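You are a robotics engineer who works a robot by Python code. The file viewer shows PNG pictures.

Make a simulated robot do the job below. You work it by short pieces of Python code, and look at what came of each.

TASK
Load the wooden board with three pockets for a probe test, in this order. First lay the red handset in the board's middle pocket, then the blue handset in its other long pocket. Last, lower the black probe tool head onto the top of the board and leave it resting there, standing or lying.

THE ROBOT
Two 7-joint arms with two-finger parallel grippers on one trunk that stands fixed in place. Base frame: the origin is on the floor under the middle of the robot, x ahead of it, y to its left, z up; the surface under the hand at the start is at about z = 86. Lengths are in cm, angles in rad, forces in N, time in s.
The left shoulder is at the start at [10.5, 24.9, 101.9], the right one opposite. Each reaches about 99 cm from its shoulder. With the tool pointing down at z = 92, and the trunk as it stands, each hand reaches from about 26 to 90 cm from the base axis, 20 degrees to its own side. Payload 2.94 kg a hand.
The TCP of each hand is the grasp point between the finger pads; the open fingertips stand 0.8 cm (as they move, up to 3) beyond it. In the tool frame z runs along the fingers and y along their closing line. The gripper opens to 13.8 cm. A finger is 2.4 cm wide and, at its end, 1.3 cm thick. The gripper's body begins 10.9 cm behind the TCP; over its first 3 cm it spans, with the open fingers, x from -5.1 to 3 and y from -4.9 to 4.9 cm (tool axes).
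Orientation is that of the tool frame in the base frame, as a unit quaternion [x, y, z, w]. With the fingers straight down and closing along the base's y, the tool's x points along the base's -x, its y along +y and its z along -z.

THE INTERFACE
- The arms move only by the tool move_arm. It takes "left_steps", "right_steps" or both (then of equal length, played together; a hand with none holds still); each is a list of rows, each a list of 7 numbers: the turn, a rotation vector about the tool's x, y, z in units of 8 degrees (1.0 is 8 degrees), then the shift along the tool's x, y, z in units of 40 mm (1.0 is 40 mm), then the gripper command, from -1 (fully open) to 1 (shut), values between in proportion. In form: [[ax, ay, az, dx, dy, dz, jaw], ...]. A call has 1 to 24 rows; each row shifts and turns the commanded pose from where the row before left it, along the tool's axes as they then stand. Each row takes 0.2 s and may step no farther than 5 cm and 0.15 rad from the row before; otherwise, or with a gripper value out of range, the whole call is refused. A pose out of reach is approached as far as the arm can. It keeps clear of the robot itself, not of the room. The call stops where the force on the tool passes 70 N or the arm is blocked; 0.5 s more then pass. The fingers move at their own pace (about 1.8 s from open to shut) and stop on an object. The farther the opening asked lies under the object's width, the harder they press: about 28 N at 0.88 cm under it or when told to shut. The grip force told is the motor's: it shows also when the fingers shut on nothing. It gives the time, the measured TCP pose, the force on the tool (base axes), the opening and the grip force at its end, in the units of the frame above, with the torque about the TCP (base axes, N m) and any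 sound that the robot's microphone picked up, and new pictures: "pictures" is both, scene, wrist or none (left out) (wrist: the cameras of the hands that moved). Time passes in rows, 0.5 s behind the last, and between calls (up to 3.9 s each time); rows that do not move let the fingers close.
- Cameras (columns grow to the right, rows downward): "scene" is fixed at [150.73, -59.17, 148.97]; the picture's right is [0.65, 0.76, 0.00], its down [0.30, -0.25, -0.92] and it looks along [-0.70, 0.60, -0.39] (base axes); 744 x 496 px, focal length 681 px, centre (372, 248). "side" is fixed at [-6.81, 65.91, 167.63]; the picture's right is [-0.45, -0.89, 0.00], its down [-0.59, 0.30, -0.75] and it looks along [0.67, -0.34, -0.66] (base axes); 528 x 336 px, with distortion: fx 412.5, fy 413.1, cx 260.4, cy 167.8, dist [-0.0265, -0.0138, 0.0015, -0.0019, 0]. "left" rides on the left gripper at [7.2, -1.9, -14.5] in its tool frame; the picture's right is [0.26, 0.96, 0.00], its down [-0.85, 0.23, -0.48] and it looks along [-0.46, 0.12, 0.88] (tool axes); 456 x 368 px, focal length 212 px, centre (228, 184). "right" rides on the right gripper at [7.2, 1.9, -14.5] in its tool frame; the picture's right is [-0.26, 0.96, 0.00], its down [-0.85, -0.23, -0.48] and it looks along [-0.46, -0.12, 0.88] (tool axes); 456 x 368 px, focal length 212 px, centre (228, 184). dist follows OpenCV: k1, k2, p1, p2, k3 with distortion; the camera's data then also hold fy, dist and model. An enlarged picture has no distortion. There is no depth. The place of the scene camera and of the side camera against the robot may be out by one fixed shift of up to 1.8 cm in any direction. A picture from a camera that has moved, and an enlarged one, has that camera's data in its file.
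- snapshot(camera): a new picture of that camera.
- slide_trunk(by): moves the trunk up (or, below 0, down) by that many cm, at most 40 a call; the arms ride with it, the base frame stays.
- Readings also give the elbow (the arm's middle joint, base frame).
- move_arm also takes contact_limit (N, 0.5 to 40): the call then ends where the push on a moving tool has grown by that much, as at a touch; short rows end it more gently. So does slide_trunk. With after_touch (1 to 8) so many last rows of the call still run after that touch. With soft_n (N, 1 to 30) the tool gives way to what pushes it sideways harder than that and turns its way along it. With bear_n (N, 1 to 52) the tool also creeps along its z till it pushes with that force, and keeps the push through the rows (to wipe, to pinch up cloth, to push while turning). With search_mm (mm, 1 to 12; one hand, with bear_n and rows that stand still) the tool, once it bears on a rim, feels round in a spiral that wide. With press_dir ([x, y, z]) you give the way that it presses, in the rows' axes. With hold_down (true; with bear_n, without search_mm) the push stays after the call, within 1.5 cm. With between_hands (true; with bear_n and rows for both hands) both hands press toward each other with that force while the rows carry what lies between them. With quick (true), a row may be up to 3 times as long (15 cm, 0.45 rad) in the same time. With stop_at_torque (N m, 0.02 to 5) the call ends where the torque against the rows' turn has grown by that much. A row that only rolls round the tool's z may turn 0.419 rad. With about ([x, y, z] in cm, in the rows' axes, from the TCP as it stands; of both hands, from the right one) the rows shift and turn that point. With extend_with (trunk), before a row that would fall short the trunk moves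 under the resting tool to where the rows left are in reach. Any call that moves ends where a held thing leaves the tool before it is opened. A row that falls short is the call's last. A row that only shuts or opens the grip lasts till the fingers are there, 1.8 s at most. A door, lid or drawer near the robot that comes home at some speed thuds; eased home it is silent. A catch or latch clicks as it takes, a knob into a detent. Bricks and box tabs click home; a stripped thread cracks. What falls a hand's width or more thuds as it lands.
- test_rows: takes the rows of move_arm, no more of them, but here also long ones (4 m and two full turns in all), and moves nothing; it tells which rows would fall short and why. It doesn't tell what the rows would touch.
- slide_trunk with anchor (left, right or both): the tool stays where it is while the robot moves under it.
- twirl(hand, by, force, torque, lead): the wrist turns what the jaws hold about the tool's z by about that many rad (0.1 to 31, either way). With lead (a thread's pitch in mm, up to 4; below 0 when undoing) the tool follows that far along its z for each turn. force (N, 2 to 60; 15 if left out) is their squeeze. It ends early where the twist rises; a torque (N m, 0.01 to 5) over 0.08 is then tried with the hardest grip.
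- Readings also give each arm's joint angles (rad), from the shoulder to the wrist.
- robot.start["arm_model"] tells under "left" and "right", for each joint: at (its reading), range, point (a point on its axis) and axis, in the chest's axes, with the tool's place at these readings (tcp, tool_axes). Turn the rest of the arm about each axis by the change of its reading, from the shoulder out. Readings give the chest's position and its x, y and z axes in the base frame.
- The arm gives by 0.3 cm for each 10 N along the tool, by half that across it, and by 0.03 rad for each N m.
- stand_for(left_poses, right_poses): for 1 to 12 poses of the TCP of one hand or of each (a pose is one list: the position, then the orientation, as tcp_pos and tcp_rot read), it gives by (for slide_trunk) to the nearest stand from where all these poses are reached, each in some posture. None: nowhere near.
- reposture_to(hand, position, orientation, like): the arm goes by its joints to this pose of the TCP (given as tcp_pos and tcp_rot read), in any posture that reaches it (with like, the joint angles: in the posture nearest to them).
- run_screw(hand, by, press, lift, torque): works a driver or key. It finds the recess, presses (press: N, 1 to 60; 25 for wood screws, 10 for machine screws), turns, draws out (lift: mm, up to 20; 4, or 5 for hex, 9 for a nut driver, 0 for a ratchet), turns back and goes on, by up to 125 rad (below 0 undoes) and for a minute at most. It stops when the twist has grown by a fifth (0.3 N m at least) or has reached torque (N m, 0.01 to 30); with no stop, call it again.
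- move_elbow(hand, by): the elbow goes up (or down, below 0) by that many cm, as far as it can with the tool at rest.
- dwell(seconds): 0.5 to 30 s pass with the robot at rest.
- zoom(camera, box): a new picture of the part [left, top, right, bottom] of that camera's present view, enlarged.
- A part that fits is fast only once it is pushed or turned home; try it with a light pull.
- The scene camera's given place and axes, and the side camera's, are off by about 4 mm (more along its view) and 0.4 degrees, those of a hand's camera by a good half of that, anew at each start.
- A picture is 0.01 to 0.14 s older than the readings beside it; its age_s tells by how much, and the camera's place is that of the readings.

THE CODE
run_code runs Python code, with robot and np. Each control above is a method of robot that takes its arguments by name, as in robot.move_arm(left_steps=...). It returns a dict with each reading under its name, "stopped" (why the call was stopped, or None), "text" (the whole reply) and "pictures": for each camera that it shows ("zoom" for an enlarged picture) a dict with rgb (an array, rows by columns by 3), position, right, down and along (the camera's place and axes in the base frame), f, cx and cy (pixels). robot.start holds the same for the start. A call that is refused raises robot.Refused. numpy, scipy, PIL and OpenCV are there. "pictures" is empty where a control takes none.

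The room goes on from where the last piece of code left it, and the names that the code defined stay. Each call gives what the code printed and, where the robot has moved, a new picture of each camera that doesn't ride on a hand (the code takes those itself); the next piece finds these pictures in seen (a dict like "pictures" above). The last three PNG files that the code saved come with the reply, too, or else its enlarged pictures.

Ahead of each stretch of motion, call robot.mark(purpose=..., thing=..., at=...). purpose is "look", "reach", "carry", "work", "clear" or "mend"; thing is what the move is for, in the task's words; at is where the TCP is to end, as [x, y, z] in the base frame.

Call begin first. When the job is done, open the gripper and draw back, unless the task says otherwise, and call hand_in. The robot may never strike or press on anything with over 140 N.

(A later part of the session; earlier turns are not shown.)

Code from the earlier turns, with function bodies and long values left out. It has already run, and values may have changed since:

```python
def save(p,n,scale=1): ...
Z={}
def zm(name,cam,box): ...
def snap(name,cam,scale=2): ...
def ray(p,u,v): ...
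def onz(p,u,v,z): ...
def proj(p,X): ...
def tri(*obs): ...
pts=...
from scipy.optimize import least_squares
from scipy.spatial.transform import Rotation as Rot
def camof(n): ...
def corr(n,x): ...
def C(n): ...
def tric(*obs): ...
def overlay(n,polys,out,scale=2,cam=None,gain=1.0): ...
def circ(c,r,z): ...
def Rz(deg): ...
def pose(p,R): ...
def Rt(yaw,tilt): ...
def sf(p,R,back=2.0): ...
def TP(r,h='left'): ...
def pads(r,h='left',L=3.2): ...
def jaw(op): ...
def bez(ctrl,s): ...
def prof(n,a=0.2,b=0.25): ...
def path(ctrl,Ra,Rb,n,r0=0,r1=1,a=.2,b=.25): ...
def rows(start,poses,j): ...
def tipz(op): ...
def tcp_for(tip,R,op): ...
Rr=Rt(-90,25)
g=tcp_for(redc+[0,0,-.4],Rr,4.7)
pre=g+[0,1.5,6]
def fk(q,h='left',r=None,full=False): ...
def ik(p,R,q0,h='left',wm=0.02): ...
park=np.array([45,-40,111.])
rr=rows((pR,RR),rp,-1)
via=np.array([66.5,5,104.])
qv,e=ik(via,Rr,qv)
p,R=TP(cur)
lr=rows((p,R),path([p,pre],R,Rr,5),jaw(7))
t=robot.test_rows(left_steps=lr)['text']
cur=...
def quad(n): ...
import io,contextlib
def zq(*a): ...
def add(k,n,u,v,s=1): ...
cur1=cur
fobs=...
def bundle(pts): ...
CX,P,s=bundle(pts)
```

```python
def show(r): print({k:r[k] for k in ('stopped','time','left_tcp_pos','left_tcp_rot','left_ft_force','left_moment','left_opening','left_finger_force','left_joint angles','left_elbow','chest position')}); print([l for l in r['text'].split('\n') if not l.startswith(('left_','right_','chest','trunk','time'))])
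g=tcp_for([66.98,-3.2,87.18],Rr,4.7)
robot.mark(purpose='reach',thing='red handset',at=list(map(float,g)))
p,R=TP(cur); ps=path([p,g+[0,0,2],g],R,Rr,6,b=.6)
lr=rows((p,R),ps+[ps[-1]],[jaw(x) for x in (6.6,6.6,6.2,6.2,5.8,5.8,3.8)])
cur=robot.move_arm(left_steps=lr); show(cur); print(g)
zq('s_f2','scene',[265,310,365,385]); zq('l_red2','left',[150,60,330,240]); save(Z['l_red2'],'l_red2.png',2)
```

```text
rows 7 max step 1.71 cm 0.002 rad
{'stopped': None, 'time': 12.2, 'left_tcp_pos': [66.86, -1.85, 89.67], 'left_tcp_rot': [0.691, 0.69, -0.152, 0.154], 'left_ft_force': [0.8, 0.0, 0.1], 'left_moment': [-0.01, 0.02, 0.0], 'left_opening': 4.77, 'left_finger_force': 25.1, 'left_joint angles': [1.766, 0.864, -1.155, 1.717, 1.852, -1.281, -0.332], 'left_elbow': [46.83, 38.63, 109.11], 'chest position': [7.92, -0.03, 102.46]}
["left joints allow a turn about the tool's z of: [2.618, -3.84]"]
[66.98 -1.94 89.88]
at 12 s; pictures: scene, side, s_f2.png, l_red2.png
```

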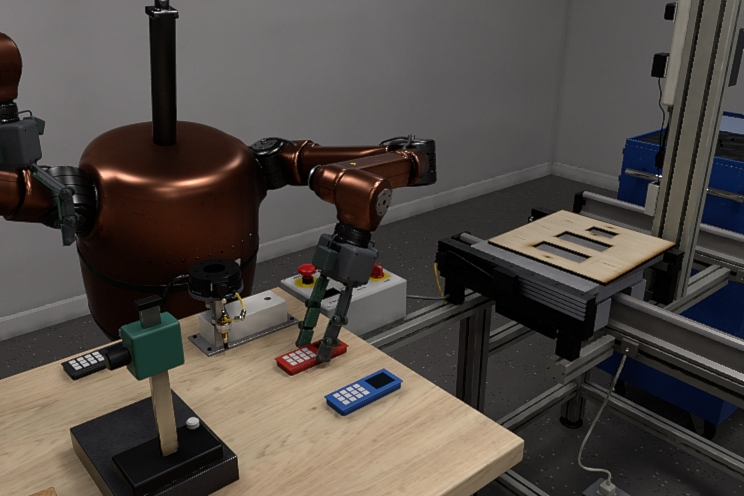

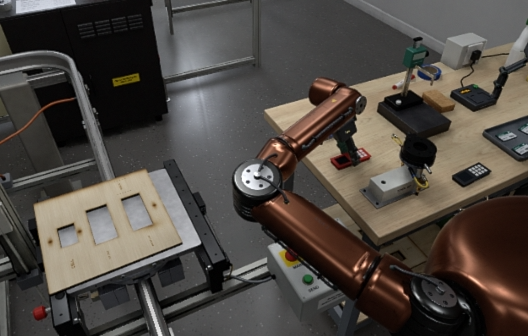

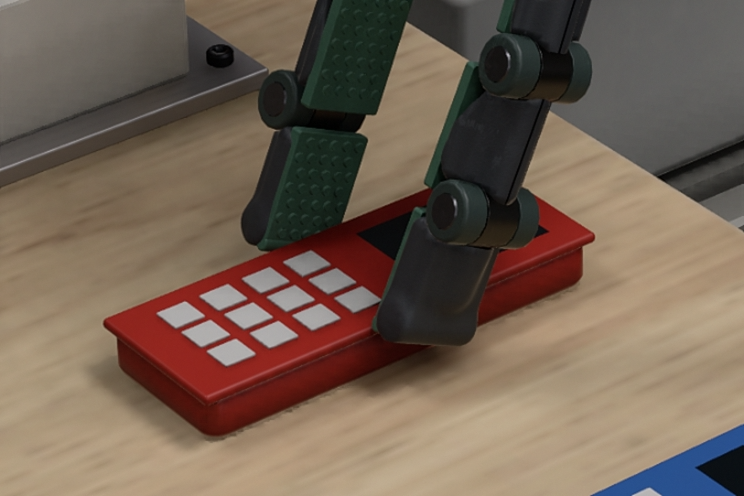

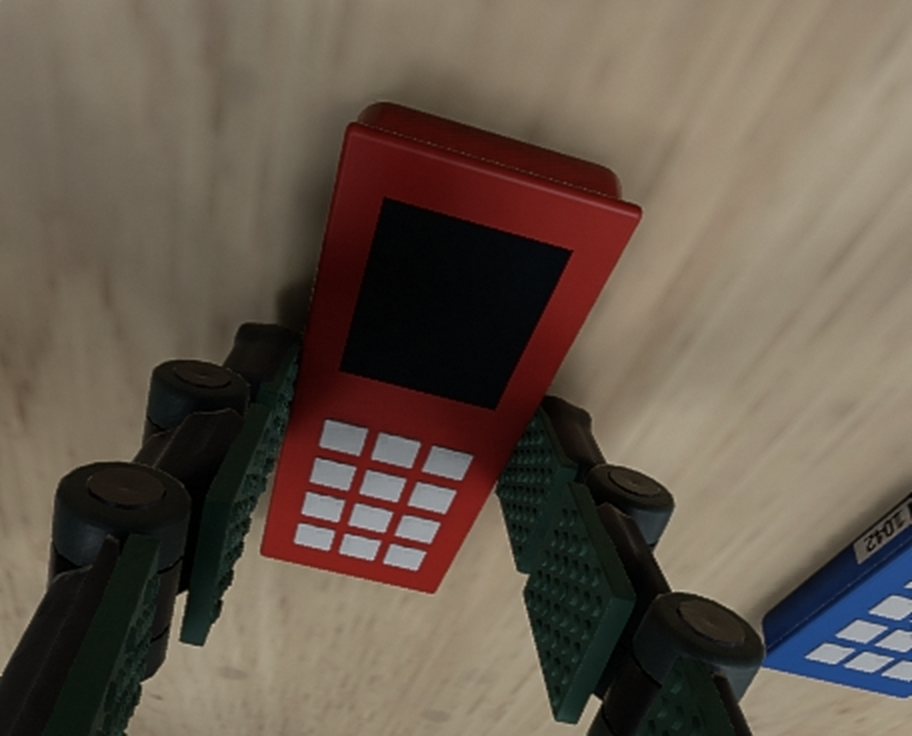

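```python
cur2=cur; pg,Rg=TP(cur)
sc=np.array([onz(C('l_red2'),u/2,v/2,87.51) for u,v in [(383,197),(573,251),(495,409),(339,370)]]); print(sc)
fl=np.array([onz(C('l_red2'),u/2,v/2,87.41) for u,v in [(261,553),(435,594),(642,211),(347,125)]]); print(fl,fl.mean(0))
def yawq(q):
    d=(q[3]+q[2]-q[0]-q[1]); return np.degrees(np.arctan2(d[1],d[0]))
print('yaw',yawq(fl), 'board yaw',yawq(quad('b'))-90)
fl_t=Rg.inv().apply(fl-pg); c_t=fl_t.mean(0)
by=1.8
Rp=Rz(by-yawq(fl)+90-90)*Rg
p2c=quad('p2').mean(0)
seat=np.array([p2c[0],p2c[1],89.72-0.9+1.5])-Rp.apply(c_t); hover=seat+[0,0,2.6]
print(seat,Rp.as_matrix())
ps=path([pg,pg+[0,0,16],[66,35,104],hover+[-3,-8,10],hover],Rg,Rp,28,r0=.06,r1=.92,a=.2,b=.25)
lr=rows((pg,Rg),ps,jaw(3.8))
print(np.array([q for q,_ in ps]))
print(robot.test_rows(left_steps=rows((pg,Rg),ps[1::2],jaw(3.8)))['text'])
```

```text
[[65.36  2.13 87.51]
 [68.55  2.12 87.51]
 [68.53 -1.81 87.51]
 [65.36 -1.82 87.51]]
[[64.56 -9.05 87.41]
 [69.28 -9.16 87.41]
 [69.31  3.06 87.41]
 [64.59  3.07 87.41]] [66.94 -3.02 87.41]
yaw 89.88151485009982 board yaw 1.8333763593929149
[72.37 69.97 92.58] [[ 0.91  0.03 -0.42]
 [ 0.03 -1.   -0.02]
 [-0.42  0.   -0.91]]
rows 28 max step 3.67 cm 0.082 rad
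[[ 66.86  -1.84  90.  ]
 [ 66.86  -1.75  90.98]
 [ 66.85  -1.34  92.56]
 [ 66.83  -0.24  94.56]
 [ 66.81   1.83  96.64]
 [ 66.8    4.9   98.52]
 [ 66.81   8.29  99.9 ]
 [ 66.85  11.81 100.92]
 [ 66.9   15.4  101.68]
 [ 66.99  19.02 102.26]
 [ 67.09  22.66 102.69]
 [ 67.23  26.31 102.99]
 [ 67.39  29.97 103.19]
 [ 67.58  33.63 103.29]
 [ 67.8   37.29 103.29]
 [ 68.05  40.95 103.21]
 [ 68.34  44.6  103.02]
 [ 68.67  48.24 102.73]
 [ 69.04  51.87 102.32]
 [ 69.47  55.47 101.75]
 [ 69.96  59.02 100.98]
 [ 70.49  62.24 100.02]
 [ 71.    64.87  98.96]
 [ 71.46  66.9   97.85]
 [ 71.85  68.35  96.81]
 [ 72.14  69.29  95.94]
 [ 72.32  69.81  95.38]
 [ 72.37  69.97  95.18]]
rows 14 max step 7.33 cm 0.165 rad
left hand would fall short: row 8, 9, 10, 11, 12, 13, 14 (row 8: joint 5, 6 at its end (1 is at the shoulder); short by 0.7 cm and 0.017 rad; no clear posture reaches the last pose from here; with extend_with the robot looks for a place from which the rows are in reach)
at 12 s; pictures: scene, side
```

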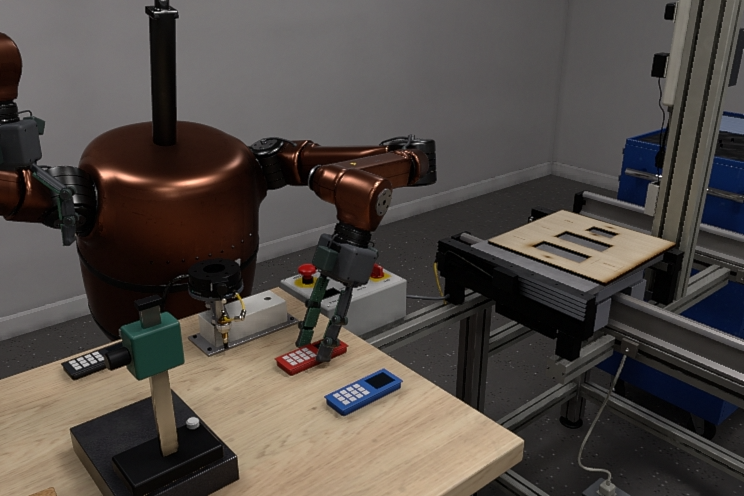

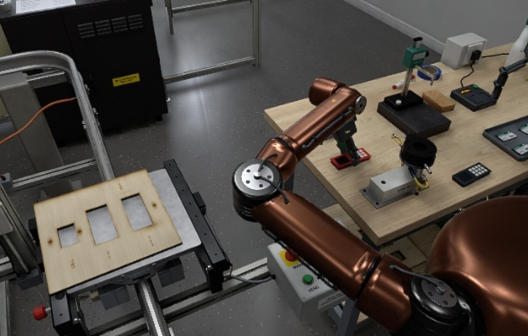

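```python
Rp=Rz(180+by-yawq(fl))*Rg
seat=np.array([p2c[0],p2c[1],89.72-0.9+1.5])-Rp.apply(c_t); hover=seat+[0,0,2.6]
print(seat,Rp.as_matrix())
ps=path([pg,pg+[0,0,14],[66,35,102],hover+[-3,-8,8],hover],Rg,Rp,24,r0=.05,r1=.92,a=.18,b=.22)
lr=rows((pg,Rg),ps,jaw(3.8))
t=robot.test_rows(left_steps=lr)['text'];print(t)
if 'every row' in t:
    robot.mark(purpose='carry',thing='red handset',at=list(map(float,seat)))
    cur=robot.move_arm(left_steps=lr); show(cur); print(hover)
    zq('l_red3','left',[150,60,330,240]); zq('s_p3','scene',[520,190,640,275]); zq('d_p3','side',[50,175,170,265])
    p,R=TP(cur); pl=[quad('p2'),quad('p1'),p+R.apply(fl_t)]
    overlay('l_red3',pl,'o1.png',2.5,gain=.7);overlay('s_p3',pl,'o2.png',2,gain=.7);overlay('d_p3',pl,'o3.png',2,gain=.7)
```

```text
[70.04 69.74 92.58] [[-0.91 -0.03  0.42]
 [-0.03  1.    0.02]
 [-0.42  0.   -0.91]]
rows 24 max step 4.04 cm 0.096 rad
every row is in reach
{'stopped': None, 'time': 17.6, 'left_tcp_pos': [70.44, 69.49, 95.17], 'left_tcp_rot': [-0.014, 0.976, 0.005, 0.218], 'left_ft_force': [-0.6, 0.5, -0.4], 'left_moment': [-0.02, -0.01, 0.0], 'left_opening': 4.77, 'left_finger_force': 25.7, 'left_joint angles': [1.585, 1.655, -1.22, 1.22, 1.775, -1.281, -0.014], 'left_elbow': [25.86, 57.95, 112.68], 'chest position': [7.93, 0.01, 102.44]}
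["left joints allow a turn about the tool's z of: [2.967, -2.967]"]
[70.04 69.74 95.18]
at 18 s; pictures: scene, side, o1.png, o2.png, o3.png
```

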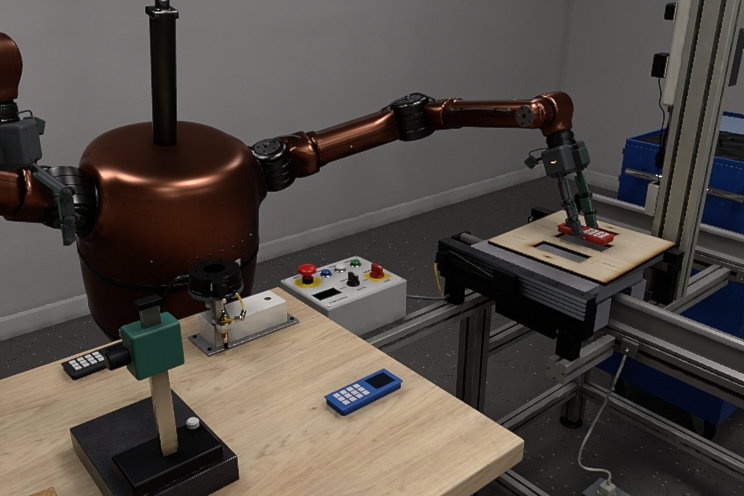

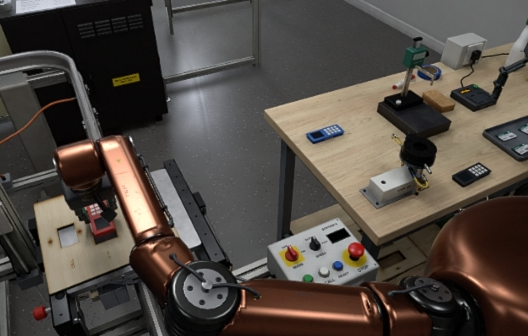

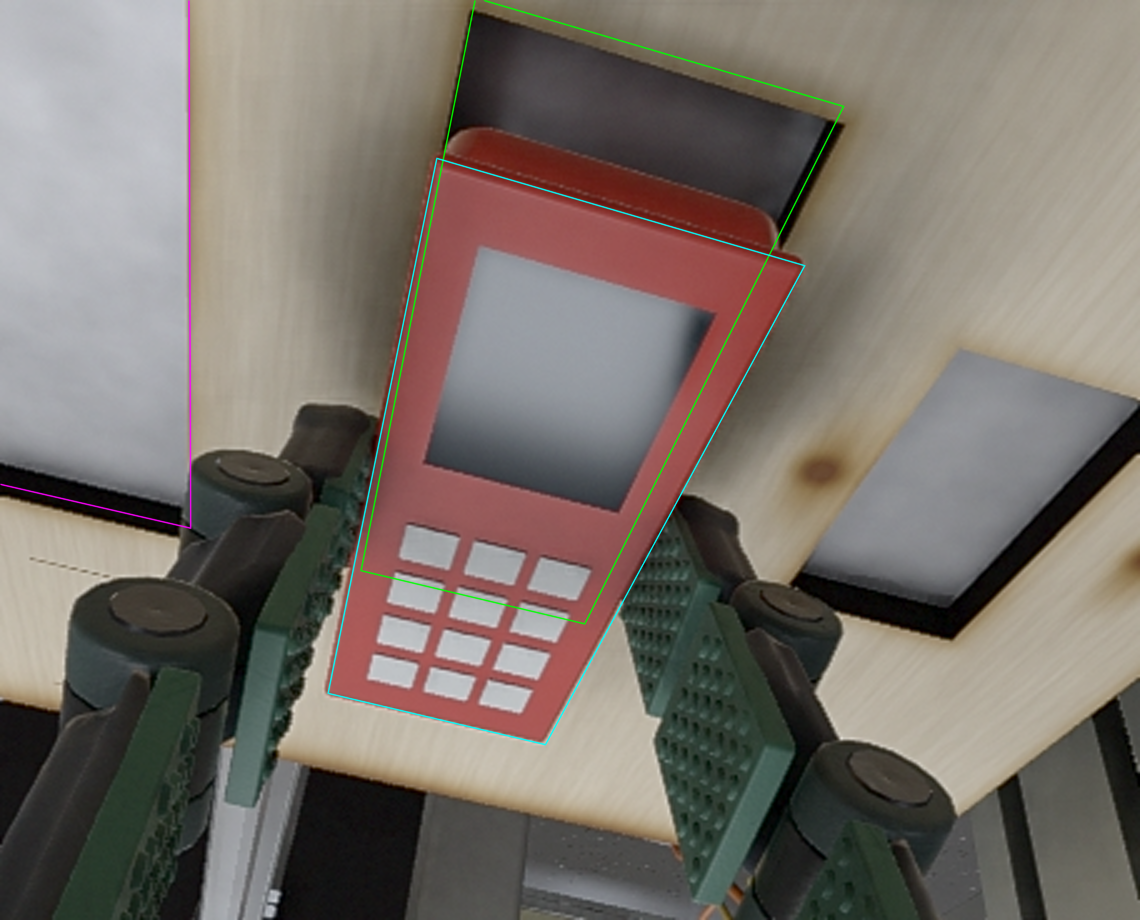

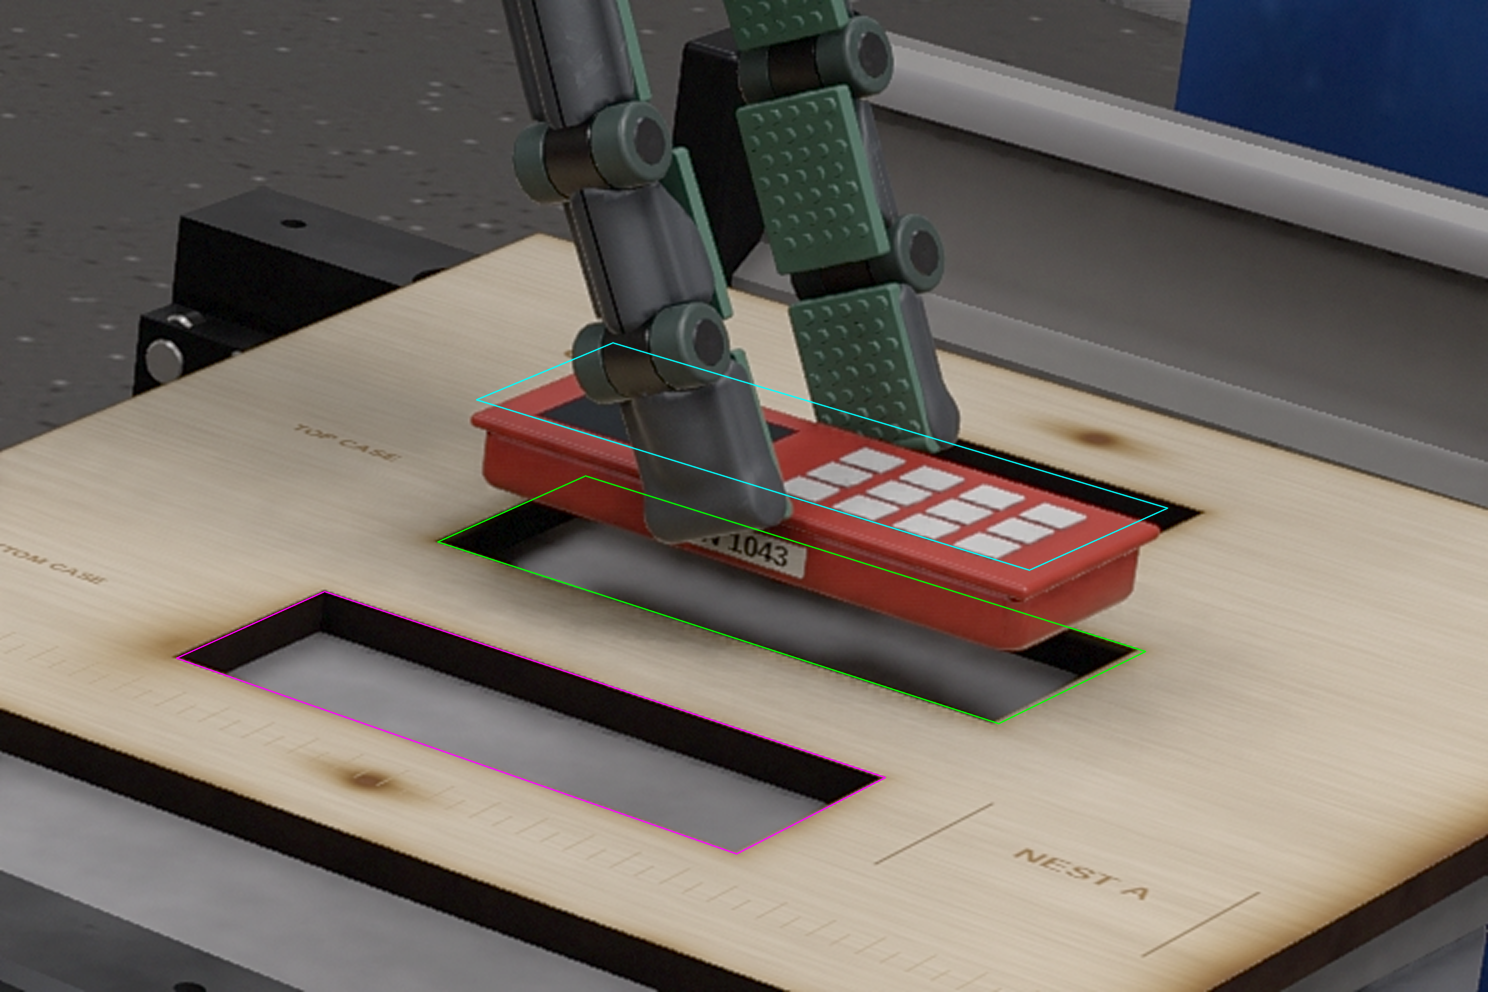

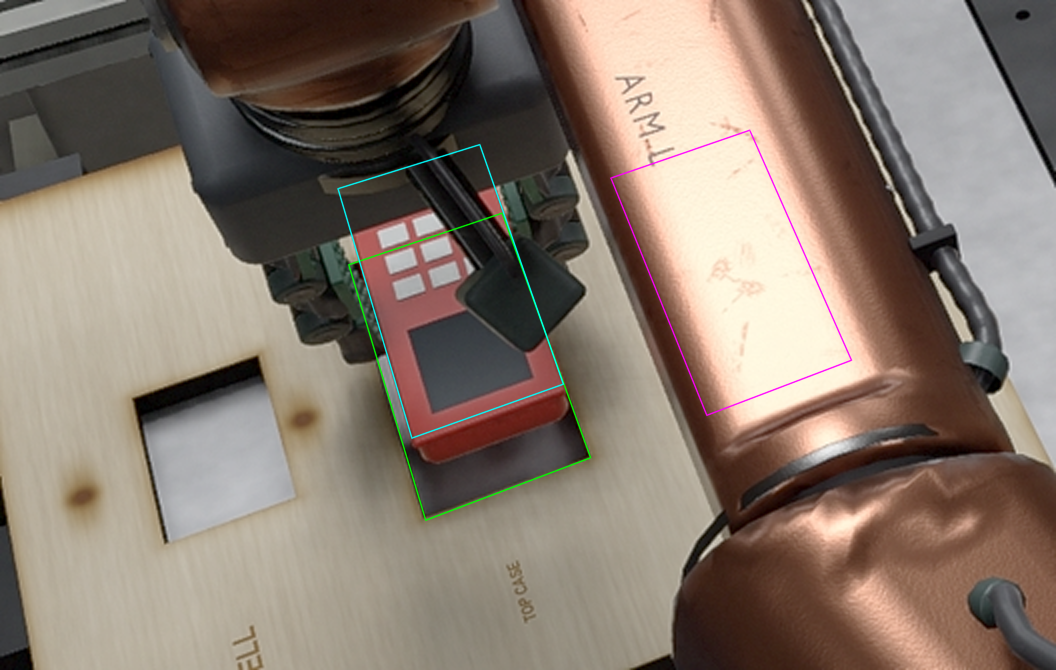

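```python
cur3=cur; p,R=TP(cur)
cell=np.array([onz(C('d_p3'),u/2,v/2,89.72) for u,v in [(297,497),(259,355),(133,398),(164,545)]]); print('cell',cell)
sc_t=Rg.inv().apply(sc-pg)
hobs=[('s_p3',fl_t[3],471/2,417/2),('s_p3',fl_t[0],1022/2,593/2),('s_p3',fl_t[1],1159/2,529/2),
 ('d_p3',sc_t[1],431/2,412/2),('d_p3',sc_t[0],532/2,377/2),('d_p3',sc_t[2],408/2,331/2)]
hown=[(sc_t[0],479,245),(sc_t[1],716,313),(sc_t[2],619,512),(sc_t[3],424,462),(fl_t[0],326,692),(fl_t[1],543,743)]
bobs=[(P['p2_near_R'],471,10),(P['p2_near_L'],845,124),(cell[0],960,347),(cell[2],953,639),(P['p1_far_L'],190,540)]
def res(x):
    D=x[:3]; Rb=Rz(x[3]); dR=Rot.from_rotvec([0,np.radians(x[4]),0]); r=[]
    H=lambda t: p+R.apply(c_t+dR.apply(t-c_t))
    for n,t,u,v in hobs: r+=list(proj(C(n),p2c+Rb.inv().apply(H(t)-D-p2c))-[u,v])
    for t,u,v in hown: r+=list(proj(C('l_red3'),H(t))-[u/2.5,v/2.5])
    for X,u,v in bobs: r+=list(proj(C('l_red3'),p2c+Rb.apply(X-p2c)+D)-[u/2.5,v/2.5])
    return np.array(r)
s=least_squares(res,np.zeros(5)); print(s.x,s.fun)
print('handset',p+R.apply(fl_t),p+R.apply(c_t),yawq(p+R.apply(fl_t)),'pocket',p2c+s.x[:3])
snap('l3','left',2.5)
```

```text
cell [[67.62 75.79 89.72]
 [74.41 76.03 89.72]
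 [74.29 80.02 89.72]
 [67.49 79.83 89.72]]
[0.02 0.04 0.39 0.29 0.22] [ 0.69 -0.35  0.19 -1.21  1.34 -0.18  0.66  0.86  1.08  0.6   0.21 -0.17  0.74  1.46  0.83  1.23  0.55  0.33  0.64  0.83  0.74 -0.03  0.84  0.09
  0.25  1.31  0.36 -1.28 -0.22  0.11  0.56  0.51 -0.62  1.25]
handset [[77.72 67.41 92.93]
 [77.68 72.13 92.94]
 [65.46 71.79 92.89]
 [65.6  67.07 92.89]] [71.61 69.6  92.91] -178.38476744704846 pocket [71.23 69.9  90.11]
l3 {'position': array([ 57.88,  67.29, 105.37]), 'right': array([-0.27,  0.96, -0.11]), 'down': array([0.56, 0.25, 0.79]), 'along': array([ 0.78,  0.15, -0.6 ]), 'f': 211.9, 'cx': 228.0, 'cy': 184.0, 'age_s': 0.044, 'rgb': (368, 456, 3)}
at 18 s; pictures: l3.png
```

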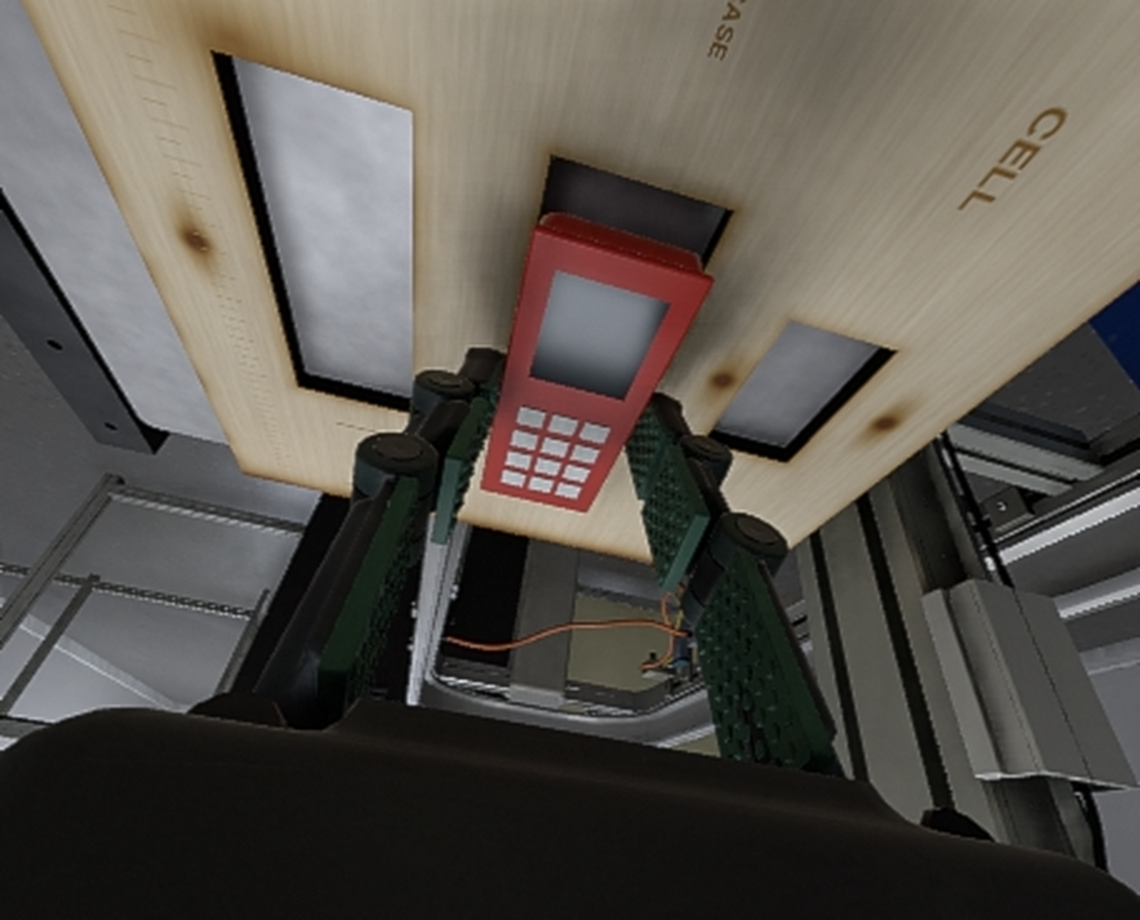

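```python
DB=s.x[:3].copy()
d=np.array([-0.38,0.30,0]); R2=Rz(.3)*R
ps=[(p+d*.7+[0,0,-.35],R2),(p+d+[0,0,-.7],R2)]+[(p+d+[0,0,-z],R2) for z in (1.0,1.3,1.55,1.75,1.9,2.05,2.15,2.25)]
cur=robot.move_arm(left_steps=rows((p,R),ps,jaw(3.8)),contact_limit=4); show(cur); print(ps[-1][0])
zq('l_red4','left',[150,60,330,240]); save(Z['l_red4'],'l_red4.png',2); zq('s_p4','scene',[530,205,630,272])
```

```text
rows 10 max step 0.49 cm 0.005 rad
{'stopped': "stopped in row 10 (left hand): the force on the tool changed by as much as was asked; the commanded pose now lies on the row's line, as far along as the tool got", 'time': 20.3, 'left_tcp_pos': [69.84, 70.01, 93.37], 'left_tcp_rot': [-0.019, 0.976, 0.007, 0.218], 'left_ft_force': [-0.7, 0.8, 1.1], 'left_moment': [0.01, 0.07, 0.02], 'left_opening': 4.77, 'left_finger_force': 25.7, 'left_joint angles': [1.541, 1.676, -1.223, 1.258, 1.78, -1.236, 0.002], 'left_elbow': [24.83, 58.48, 112.36], 'chest position': [7.92, -0.01, 102.43]}
["left joints allow a turn about the tool's z of: [2.967, -2.967]", "stopped in row 10 (left hand): the force on the tool changed by as much as was asked; the commanded pose now lies on the row's line, as far along as the tool got"]
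[70.06 69.79 92.92]
at 20 s; pictures: scene, side, l_red4.png, s_p4.png
```

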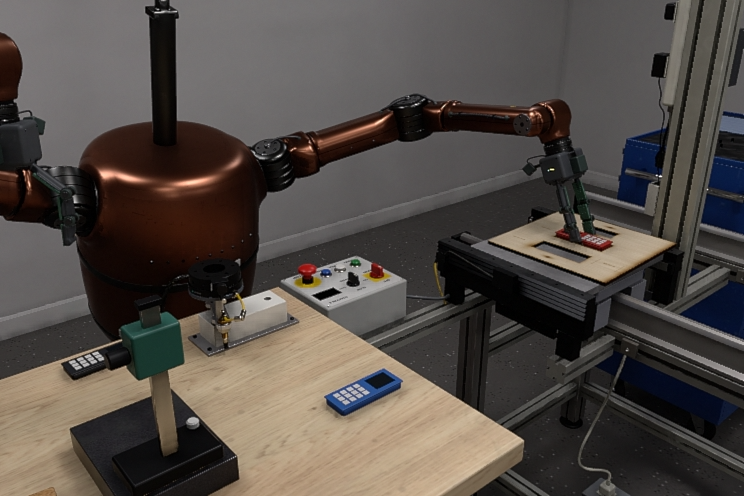

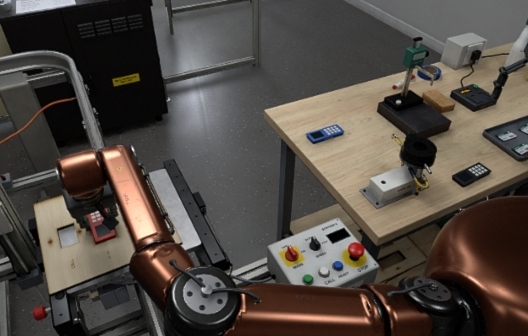

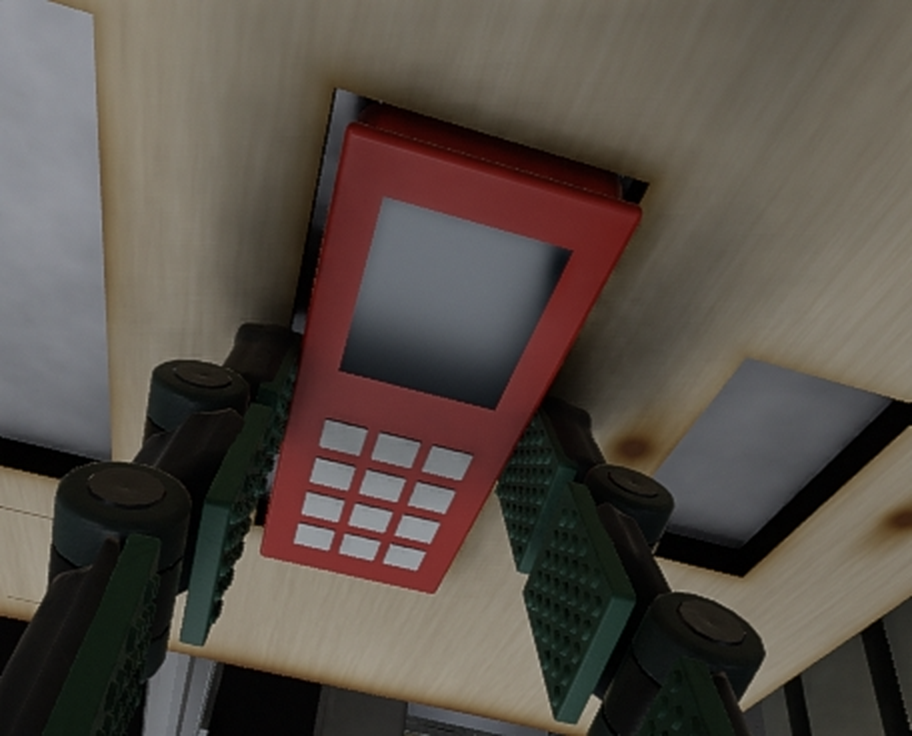

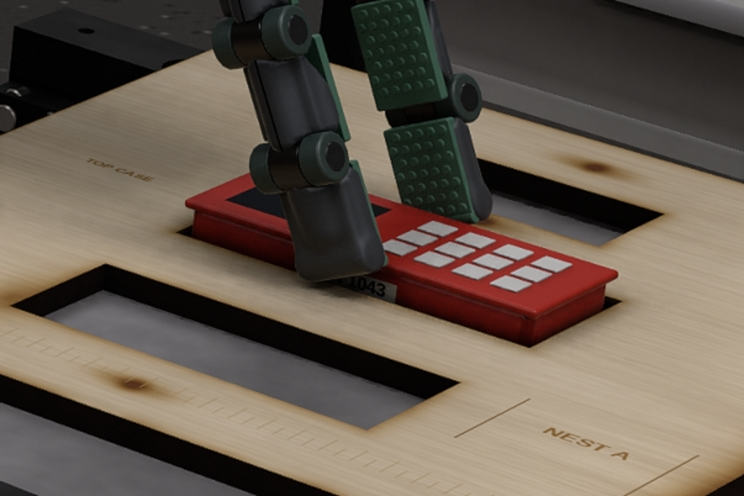

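```python
p,R=TP(cur)
robot.mark(purpose='clear',thing='red handset',at=list(map(float,p+[0,0,3])))
cur=robot.move_arm(left_steps=rows((p,R),[(p,R),(p+[0,0,1],R),(p+[0,0,3],R)],jaw(6.8))); show(cur)
zq('l_red5','left',[150,40,330,220]); save(Z['l_red5'],'l_red5.png',2); zq('s_p5','scene',[530,205,630,272])
```

```text
rows 3 max step 2.00 cm 0.000 rad
{'stopped': None, 'time': 21.9, 'left_tcp_pos': [69.86, 69.8, 96.14], 'left_tcp_rot': [-0.019, 0.976, 0.007, 0.218], 'left_ft_force': [-0.7, 0.3, 0.0], 'left_moment': [0.0, -0.01, 0.0], 'left_opening': 6.8, 'left_finger_force': 0.1, 'left_joint angles': [1.583, 1.665, -1.196, 1.229, 1.763, -1.306, -0.002], 'left_elbow': [25.5, 58.21, 112.72], 'chest position': [7.93, 0.0, 102.44]}
["left joints allow a turn about the tool's z of: [2.967, -2.967]"]
at 22 s; pictures: scene, side, l_red5.png, s_p5.png
```

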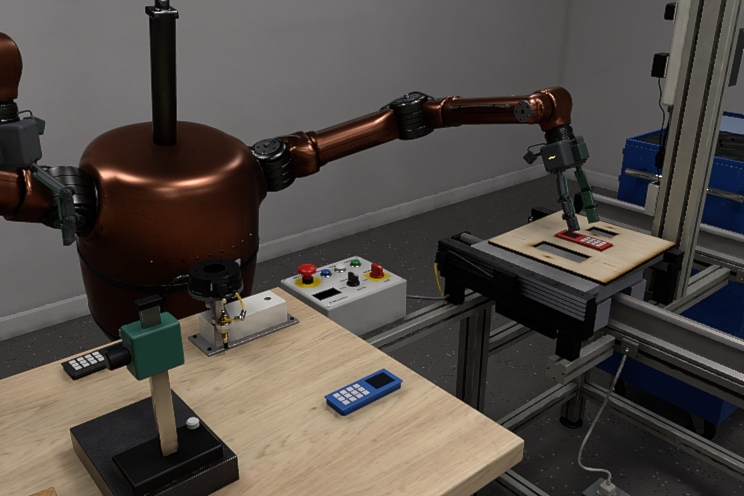

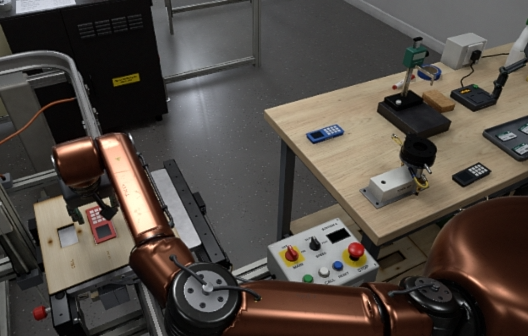

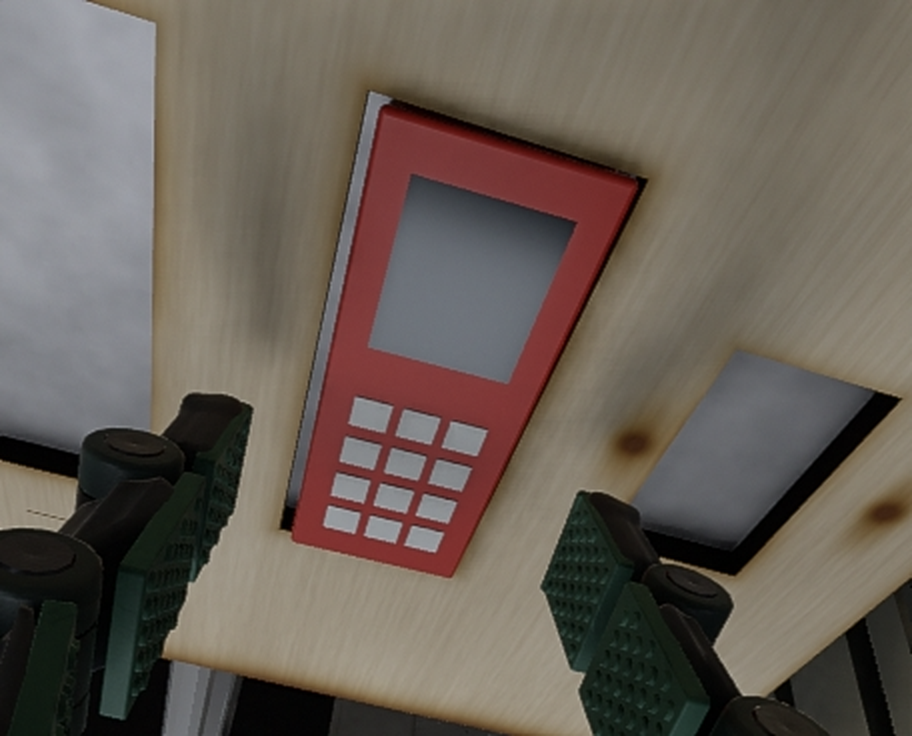

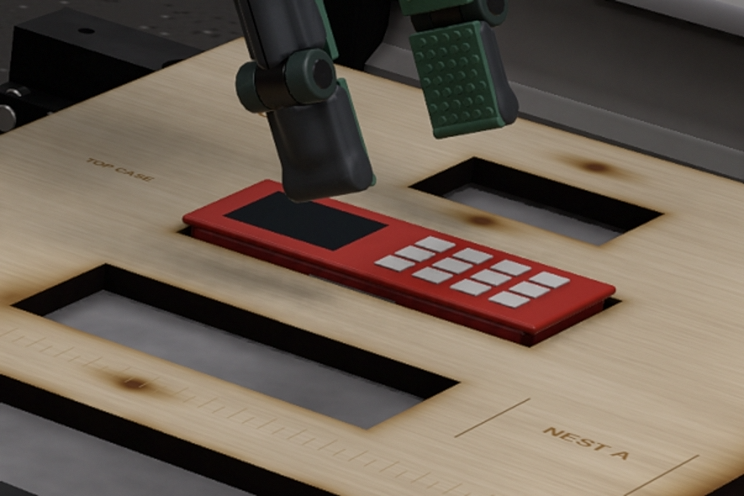

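```python
p,R=TP(cur); Rb=Rt(0,25)
gb=tcp_for([81.4,-3.08,87.25],Rb,12.2); preb=gb+[-1.2,0,4.0]; print(gb,preb)
ps=path([p,p+[-3,-3,8],[70,32,102],preb+[-4,8,7],preb],R,Rb,24,a=.18,b=.28)
lr=rows((p,R),ps,list(np.linspace(jaw(6.8),-1,12))+[-1]*12)
t=robot.test_rows(left_steps=lr)['text'];print(t)
p1c=quad('p1').mean(0)+DB; Rb2=Rt(91.8,25); sb=tcp_for(p1c+[0,.43,.4],Rb2,12.2)
ps2=path([gb,gb+[-2,0,12],[70,32,102],sb+[-3,-8,10],sb+[0,0,2.5]],Rb,Rb2,12)
t2=robot.test_rows(left_steps=rows((p,R),ps[2::3]+[(gb,Rb)]+ps2+[(sb,Rb2)],-1))['text'];print(t2)
if 'every row' in t and 'every row' in t2:
    robot.mark(purpose='reach',thing='blue handset',at=list(map(float,gb)))
    cur=robot.move_arm(left_steps=lr); show(cur)
    zq('l_b1','left',[110,50,370,250]); zq('s_b1','scene',[300,340,420,425])
    pl=[quad('blue')]+pads(cur)
    overlay('l_b1',pl,'o1.png',2.5,gain=.7);overlay('s_b1',pl,'o2.png',2,gain=.7)
```

```text
[80.76 -3.08 88.63] [79.56 -3.08 92.63]
rows 24 max step 4.15 cm 0.002 rad
every row is in reach
rows 22 max step 12.46 cm 0.172 rad
every row is in reach
{'stopped': None, 'time': 27.8, 'left_tcp_pos': [79.23, -3.06, 92.97], 'left_tcp_rot': [0.004, 0.977, -0.002, 0.212], 'left_ft_force': [-0.5, 0.8, -0.2], 'left_moment': [-0.01, 0.01, 0.01], 'left_opening': 13.78, 'left_finger_force': 0.1, 'left_joint angles': [1.939, 0.586, -1.316, 1.428, 1.365, -1.471, 1.267], 'left_elbow': [49.2, 27.16, 111.83], 'chest position': [8.06, 0.02, 102.4]}
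["left joints allow a turn about the tool's z of: [4.189, -1.745]"]
at 28 s; pictures: scene, side, s_b1.png, o1.png, o2.png
```

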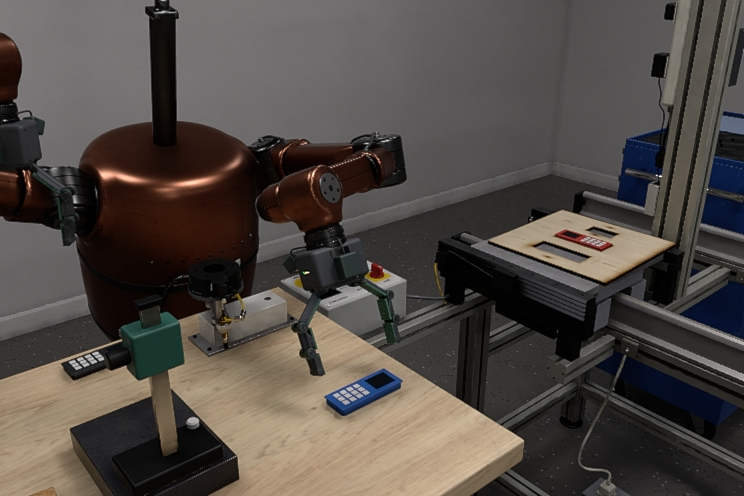

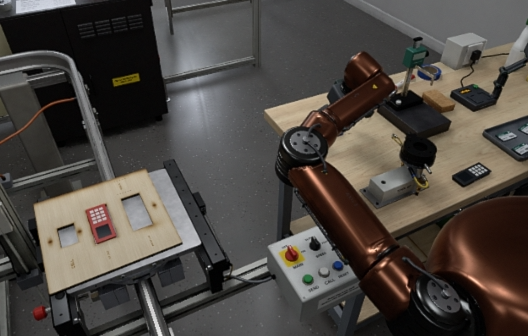

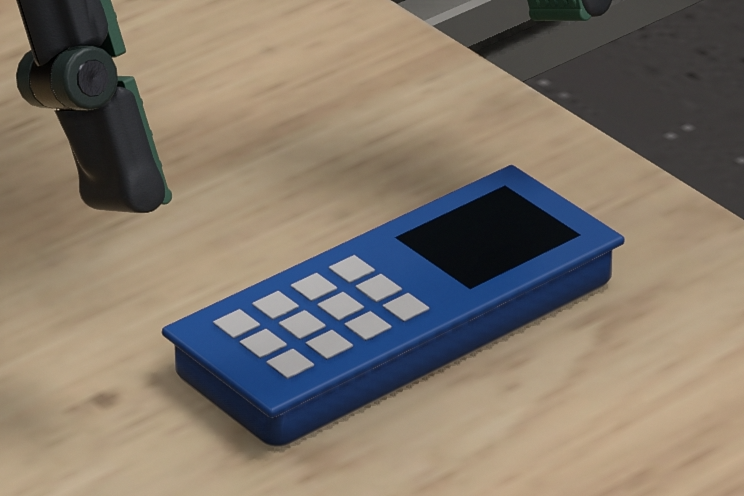

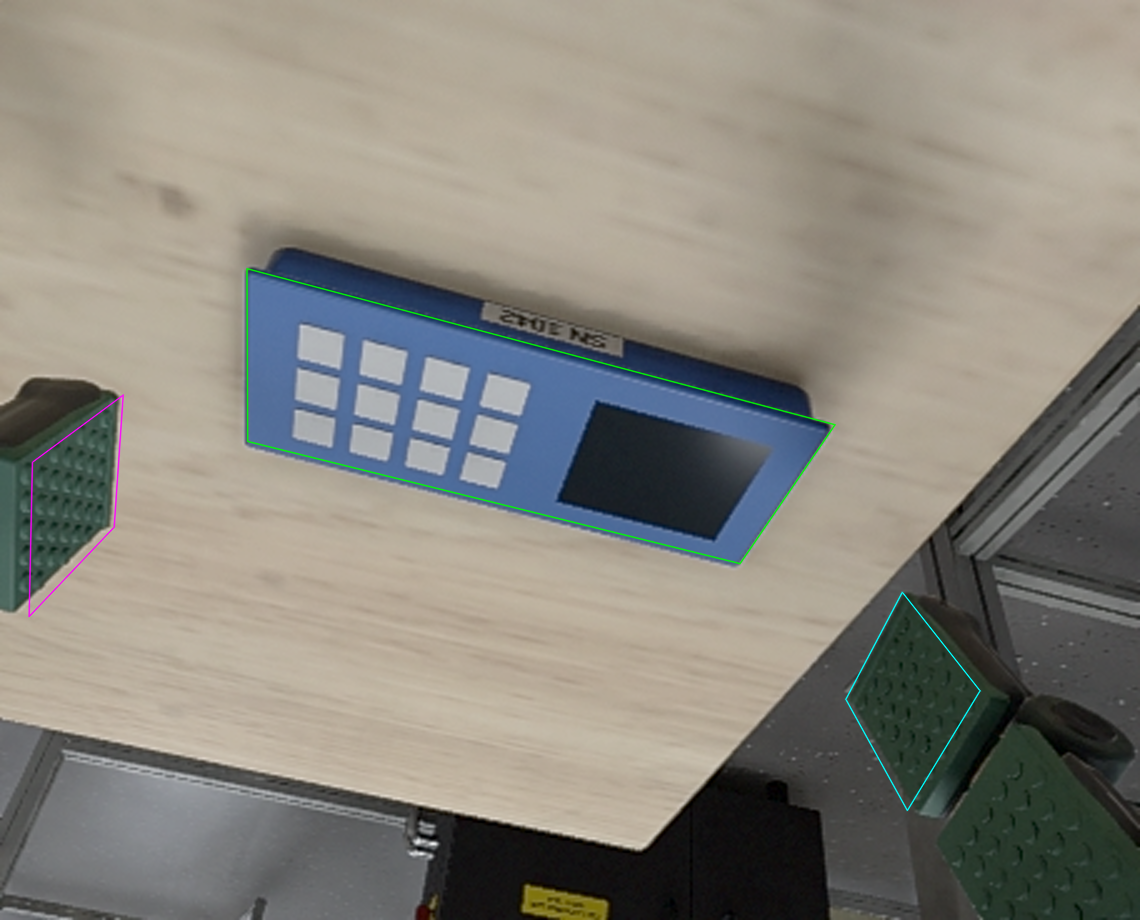

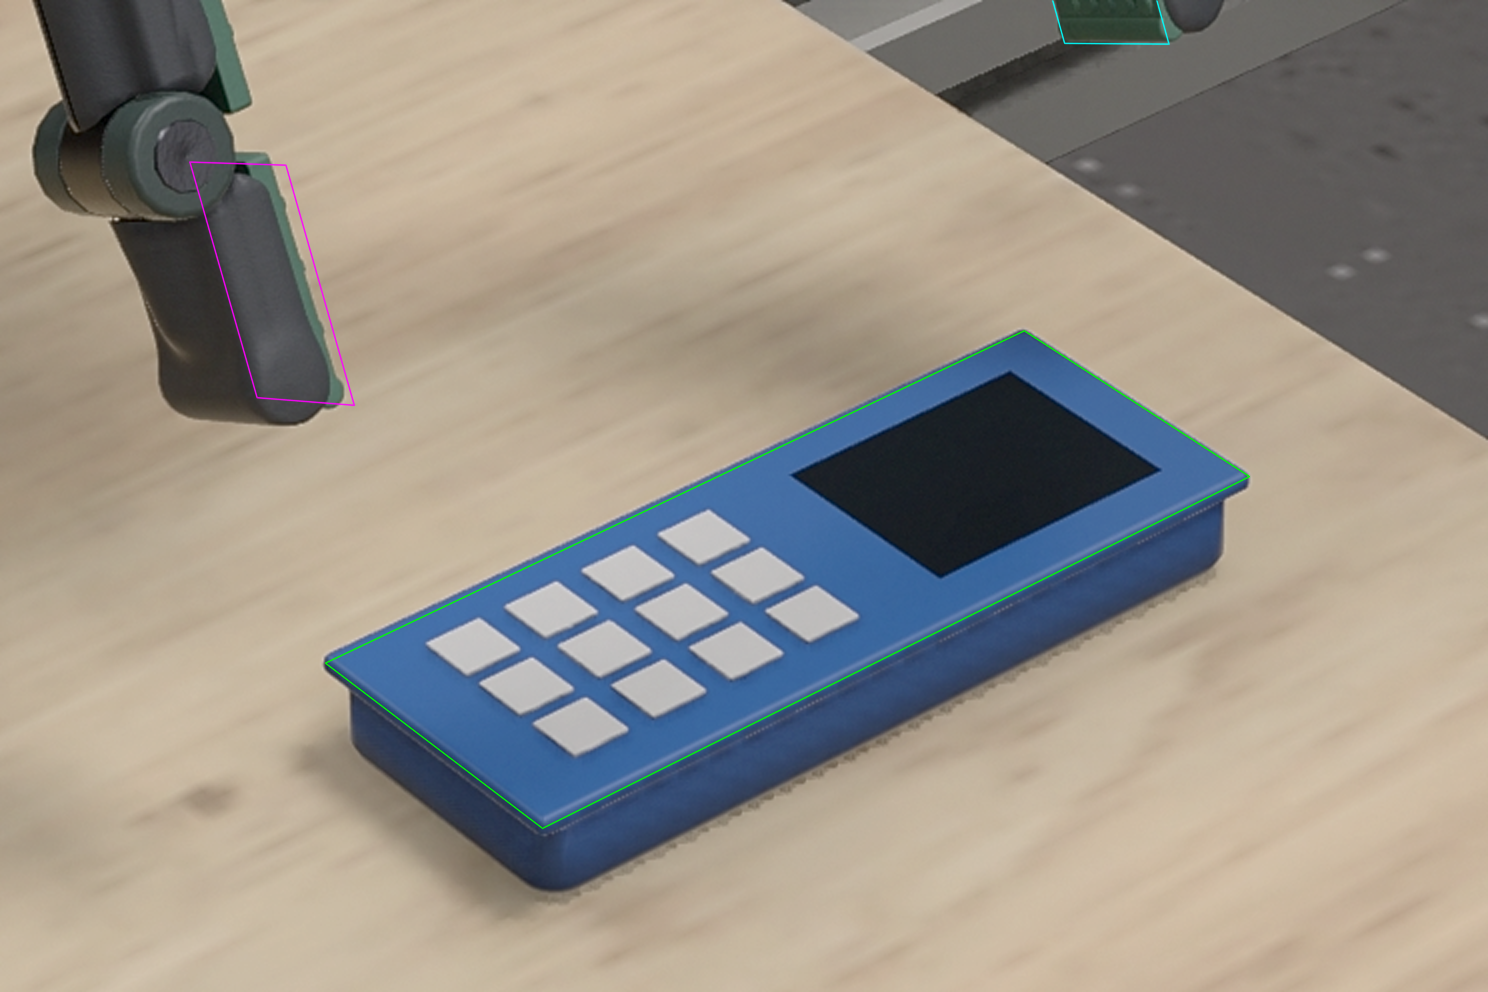

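```python
p,R=TP(cur); ps=path([p,gb+[-.3,0,1.5],gb],R,Rb,6,b=.65)
cur=robot.move_arm(left_steps=rows((p,R),ps,-1)); e=TP(cur)[0]-gb; print(e,cur['stopped'])
if cur['stopped'] is None and abs(e[1])<.35 and -.3<e[2]<.08 and abs(e[0])<.5:
    cur=robot.move_arm(left_steps=[[0,0,0,0,0,0,jaw(11.3)]]); show(cur)
zq('l_b2','left',[110,60,370,260]); zq('s_b2','scene',[305,345,425,430])
pl=[quad('blue')]+pads(cur)
overlay('l_b2',pl,'o1.png',2.5,gain=.7);overlay('s_b2',pl,'o2.png',2,gain=.7)
```

```text
rows 6 max step 1.33 cm 0.004 rad
[-0.05  0.1  -0.04] None
{'stopped': None, 'time': 30.4, 'left_tcp_pos': [80.67, -2.94, 88.64], 'left_tcp_rot': [-0.002, 0.976, 0.002, 0.219], 'left_ft_force': [-0.3, -0.2, 0.6], 'left_moment': [0.03, 0.0, 0.01], 'left_opening': 12.27, 'left_finger_force': 25.4, 'left_joint angles': [1.88, 0.559, -1.344, 1.401, 1.299, -1.419, 1.274], 'left_elbow': [49.43, 26.74, 109.32], 'chest position': [8.05, 0.02, 102.4]}
["left joints allow a turn about the tool's z of: [4.189, -1.745]"]
at 30 s; pictures: scene, side, s_b2.png, o1.png, o2.png
```

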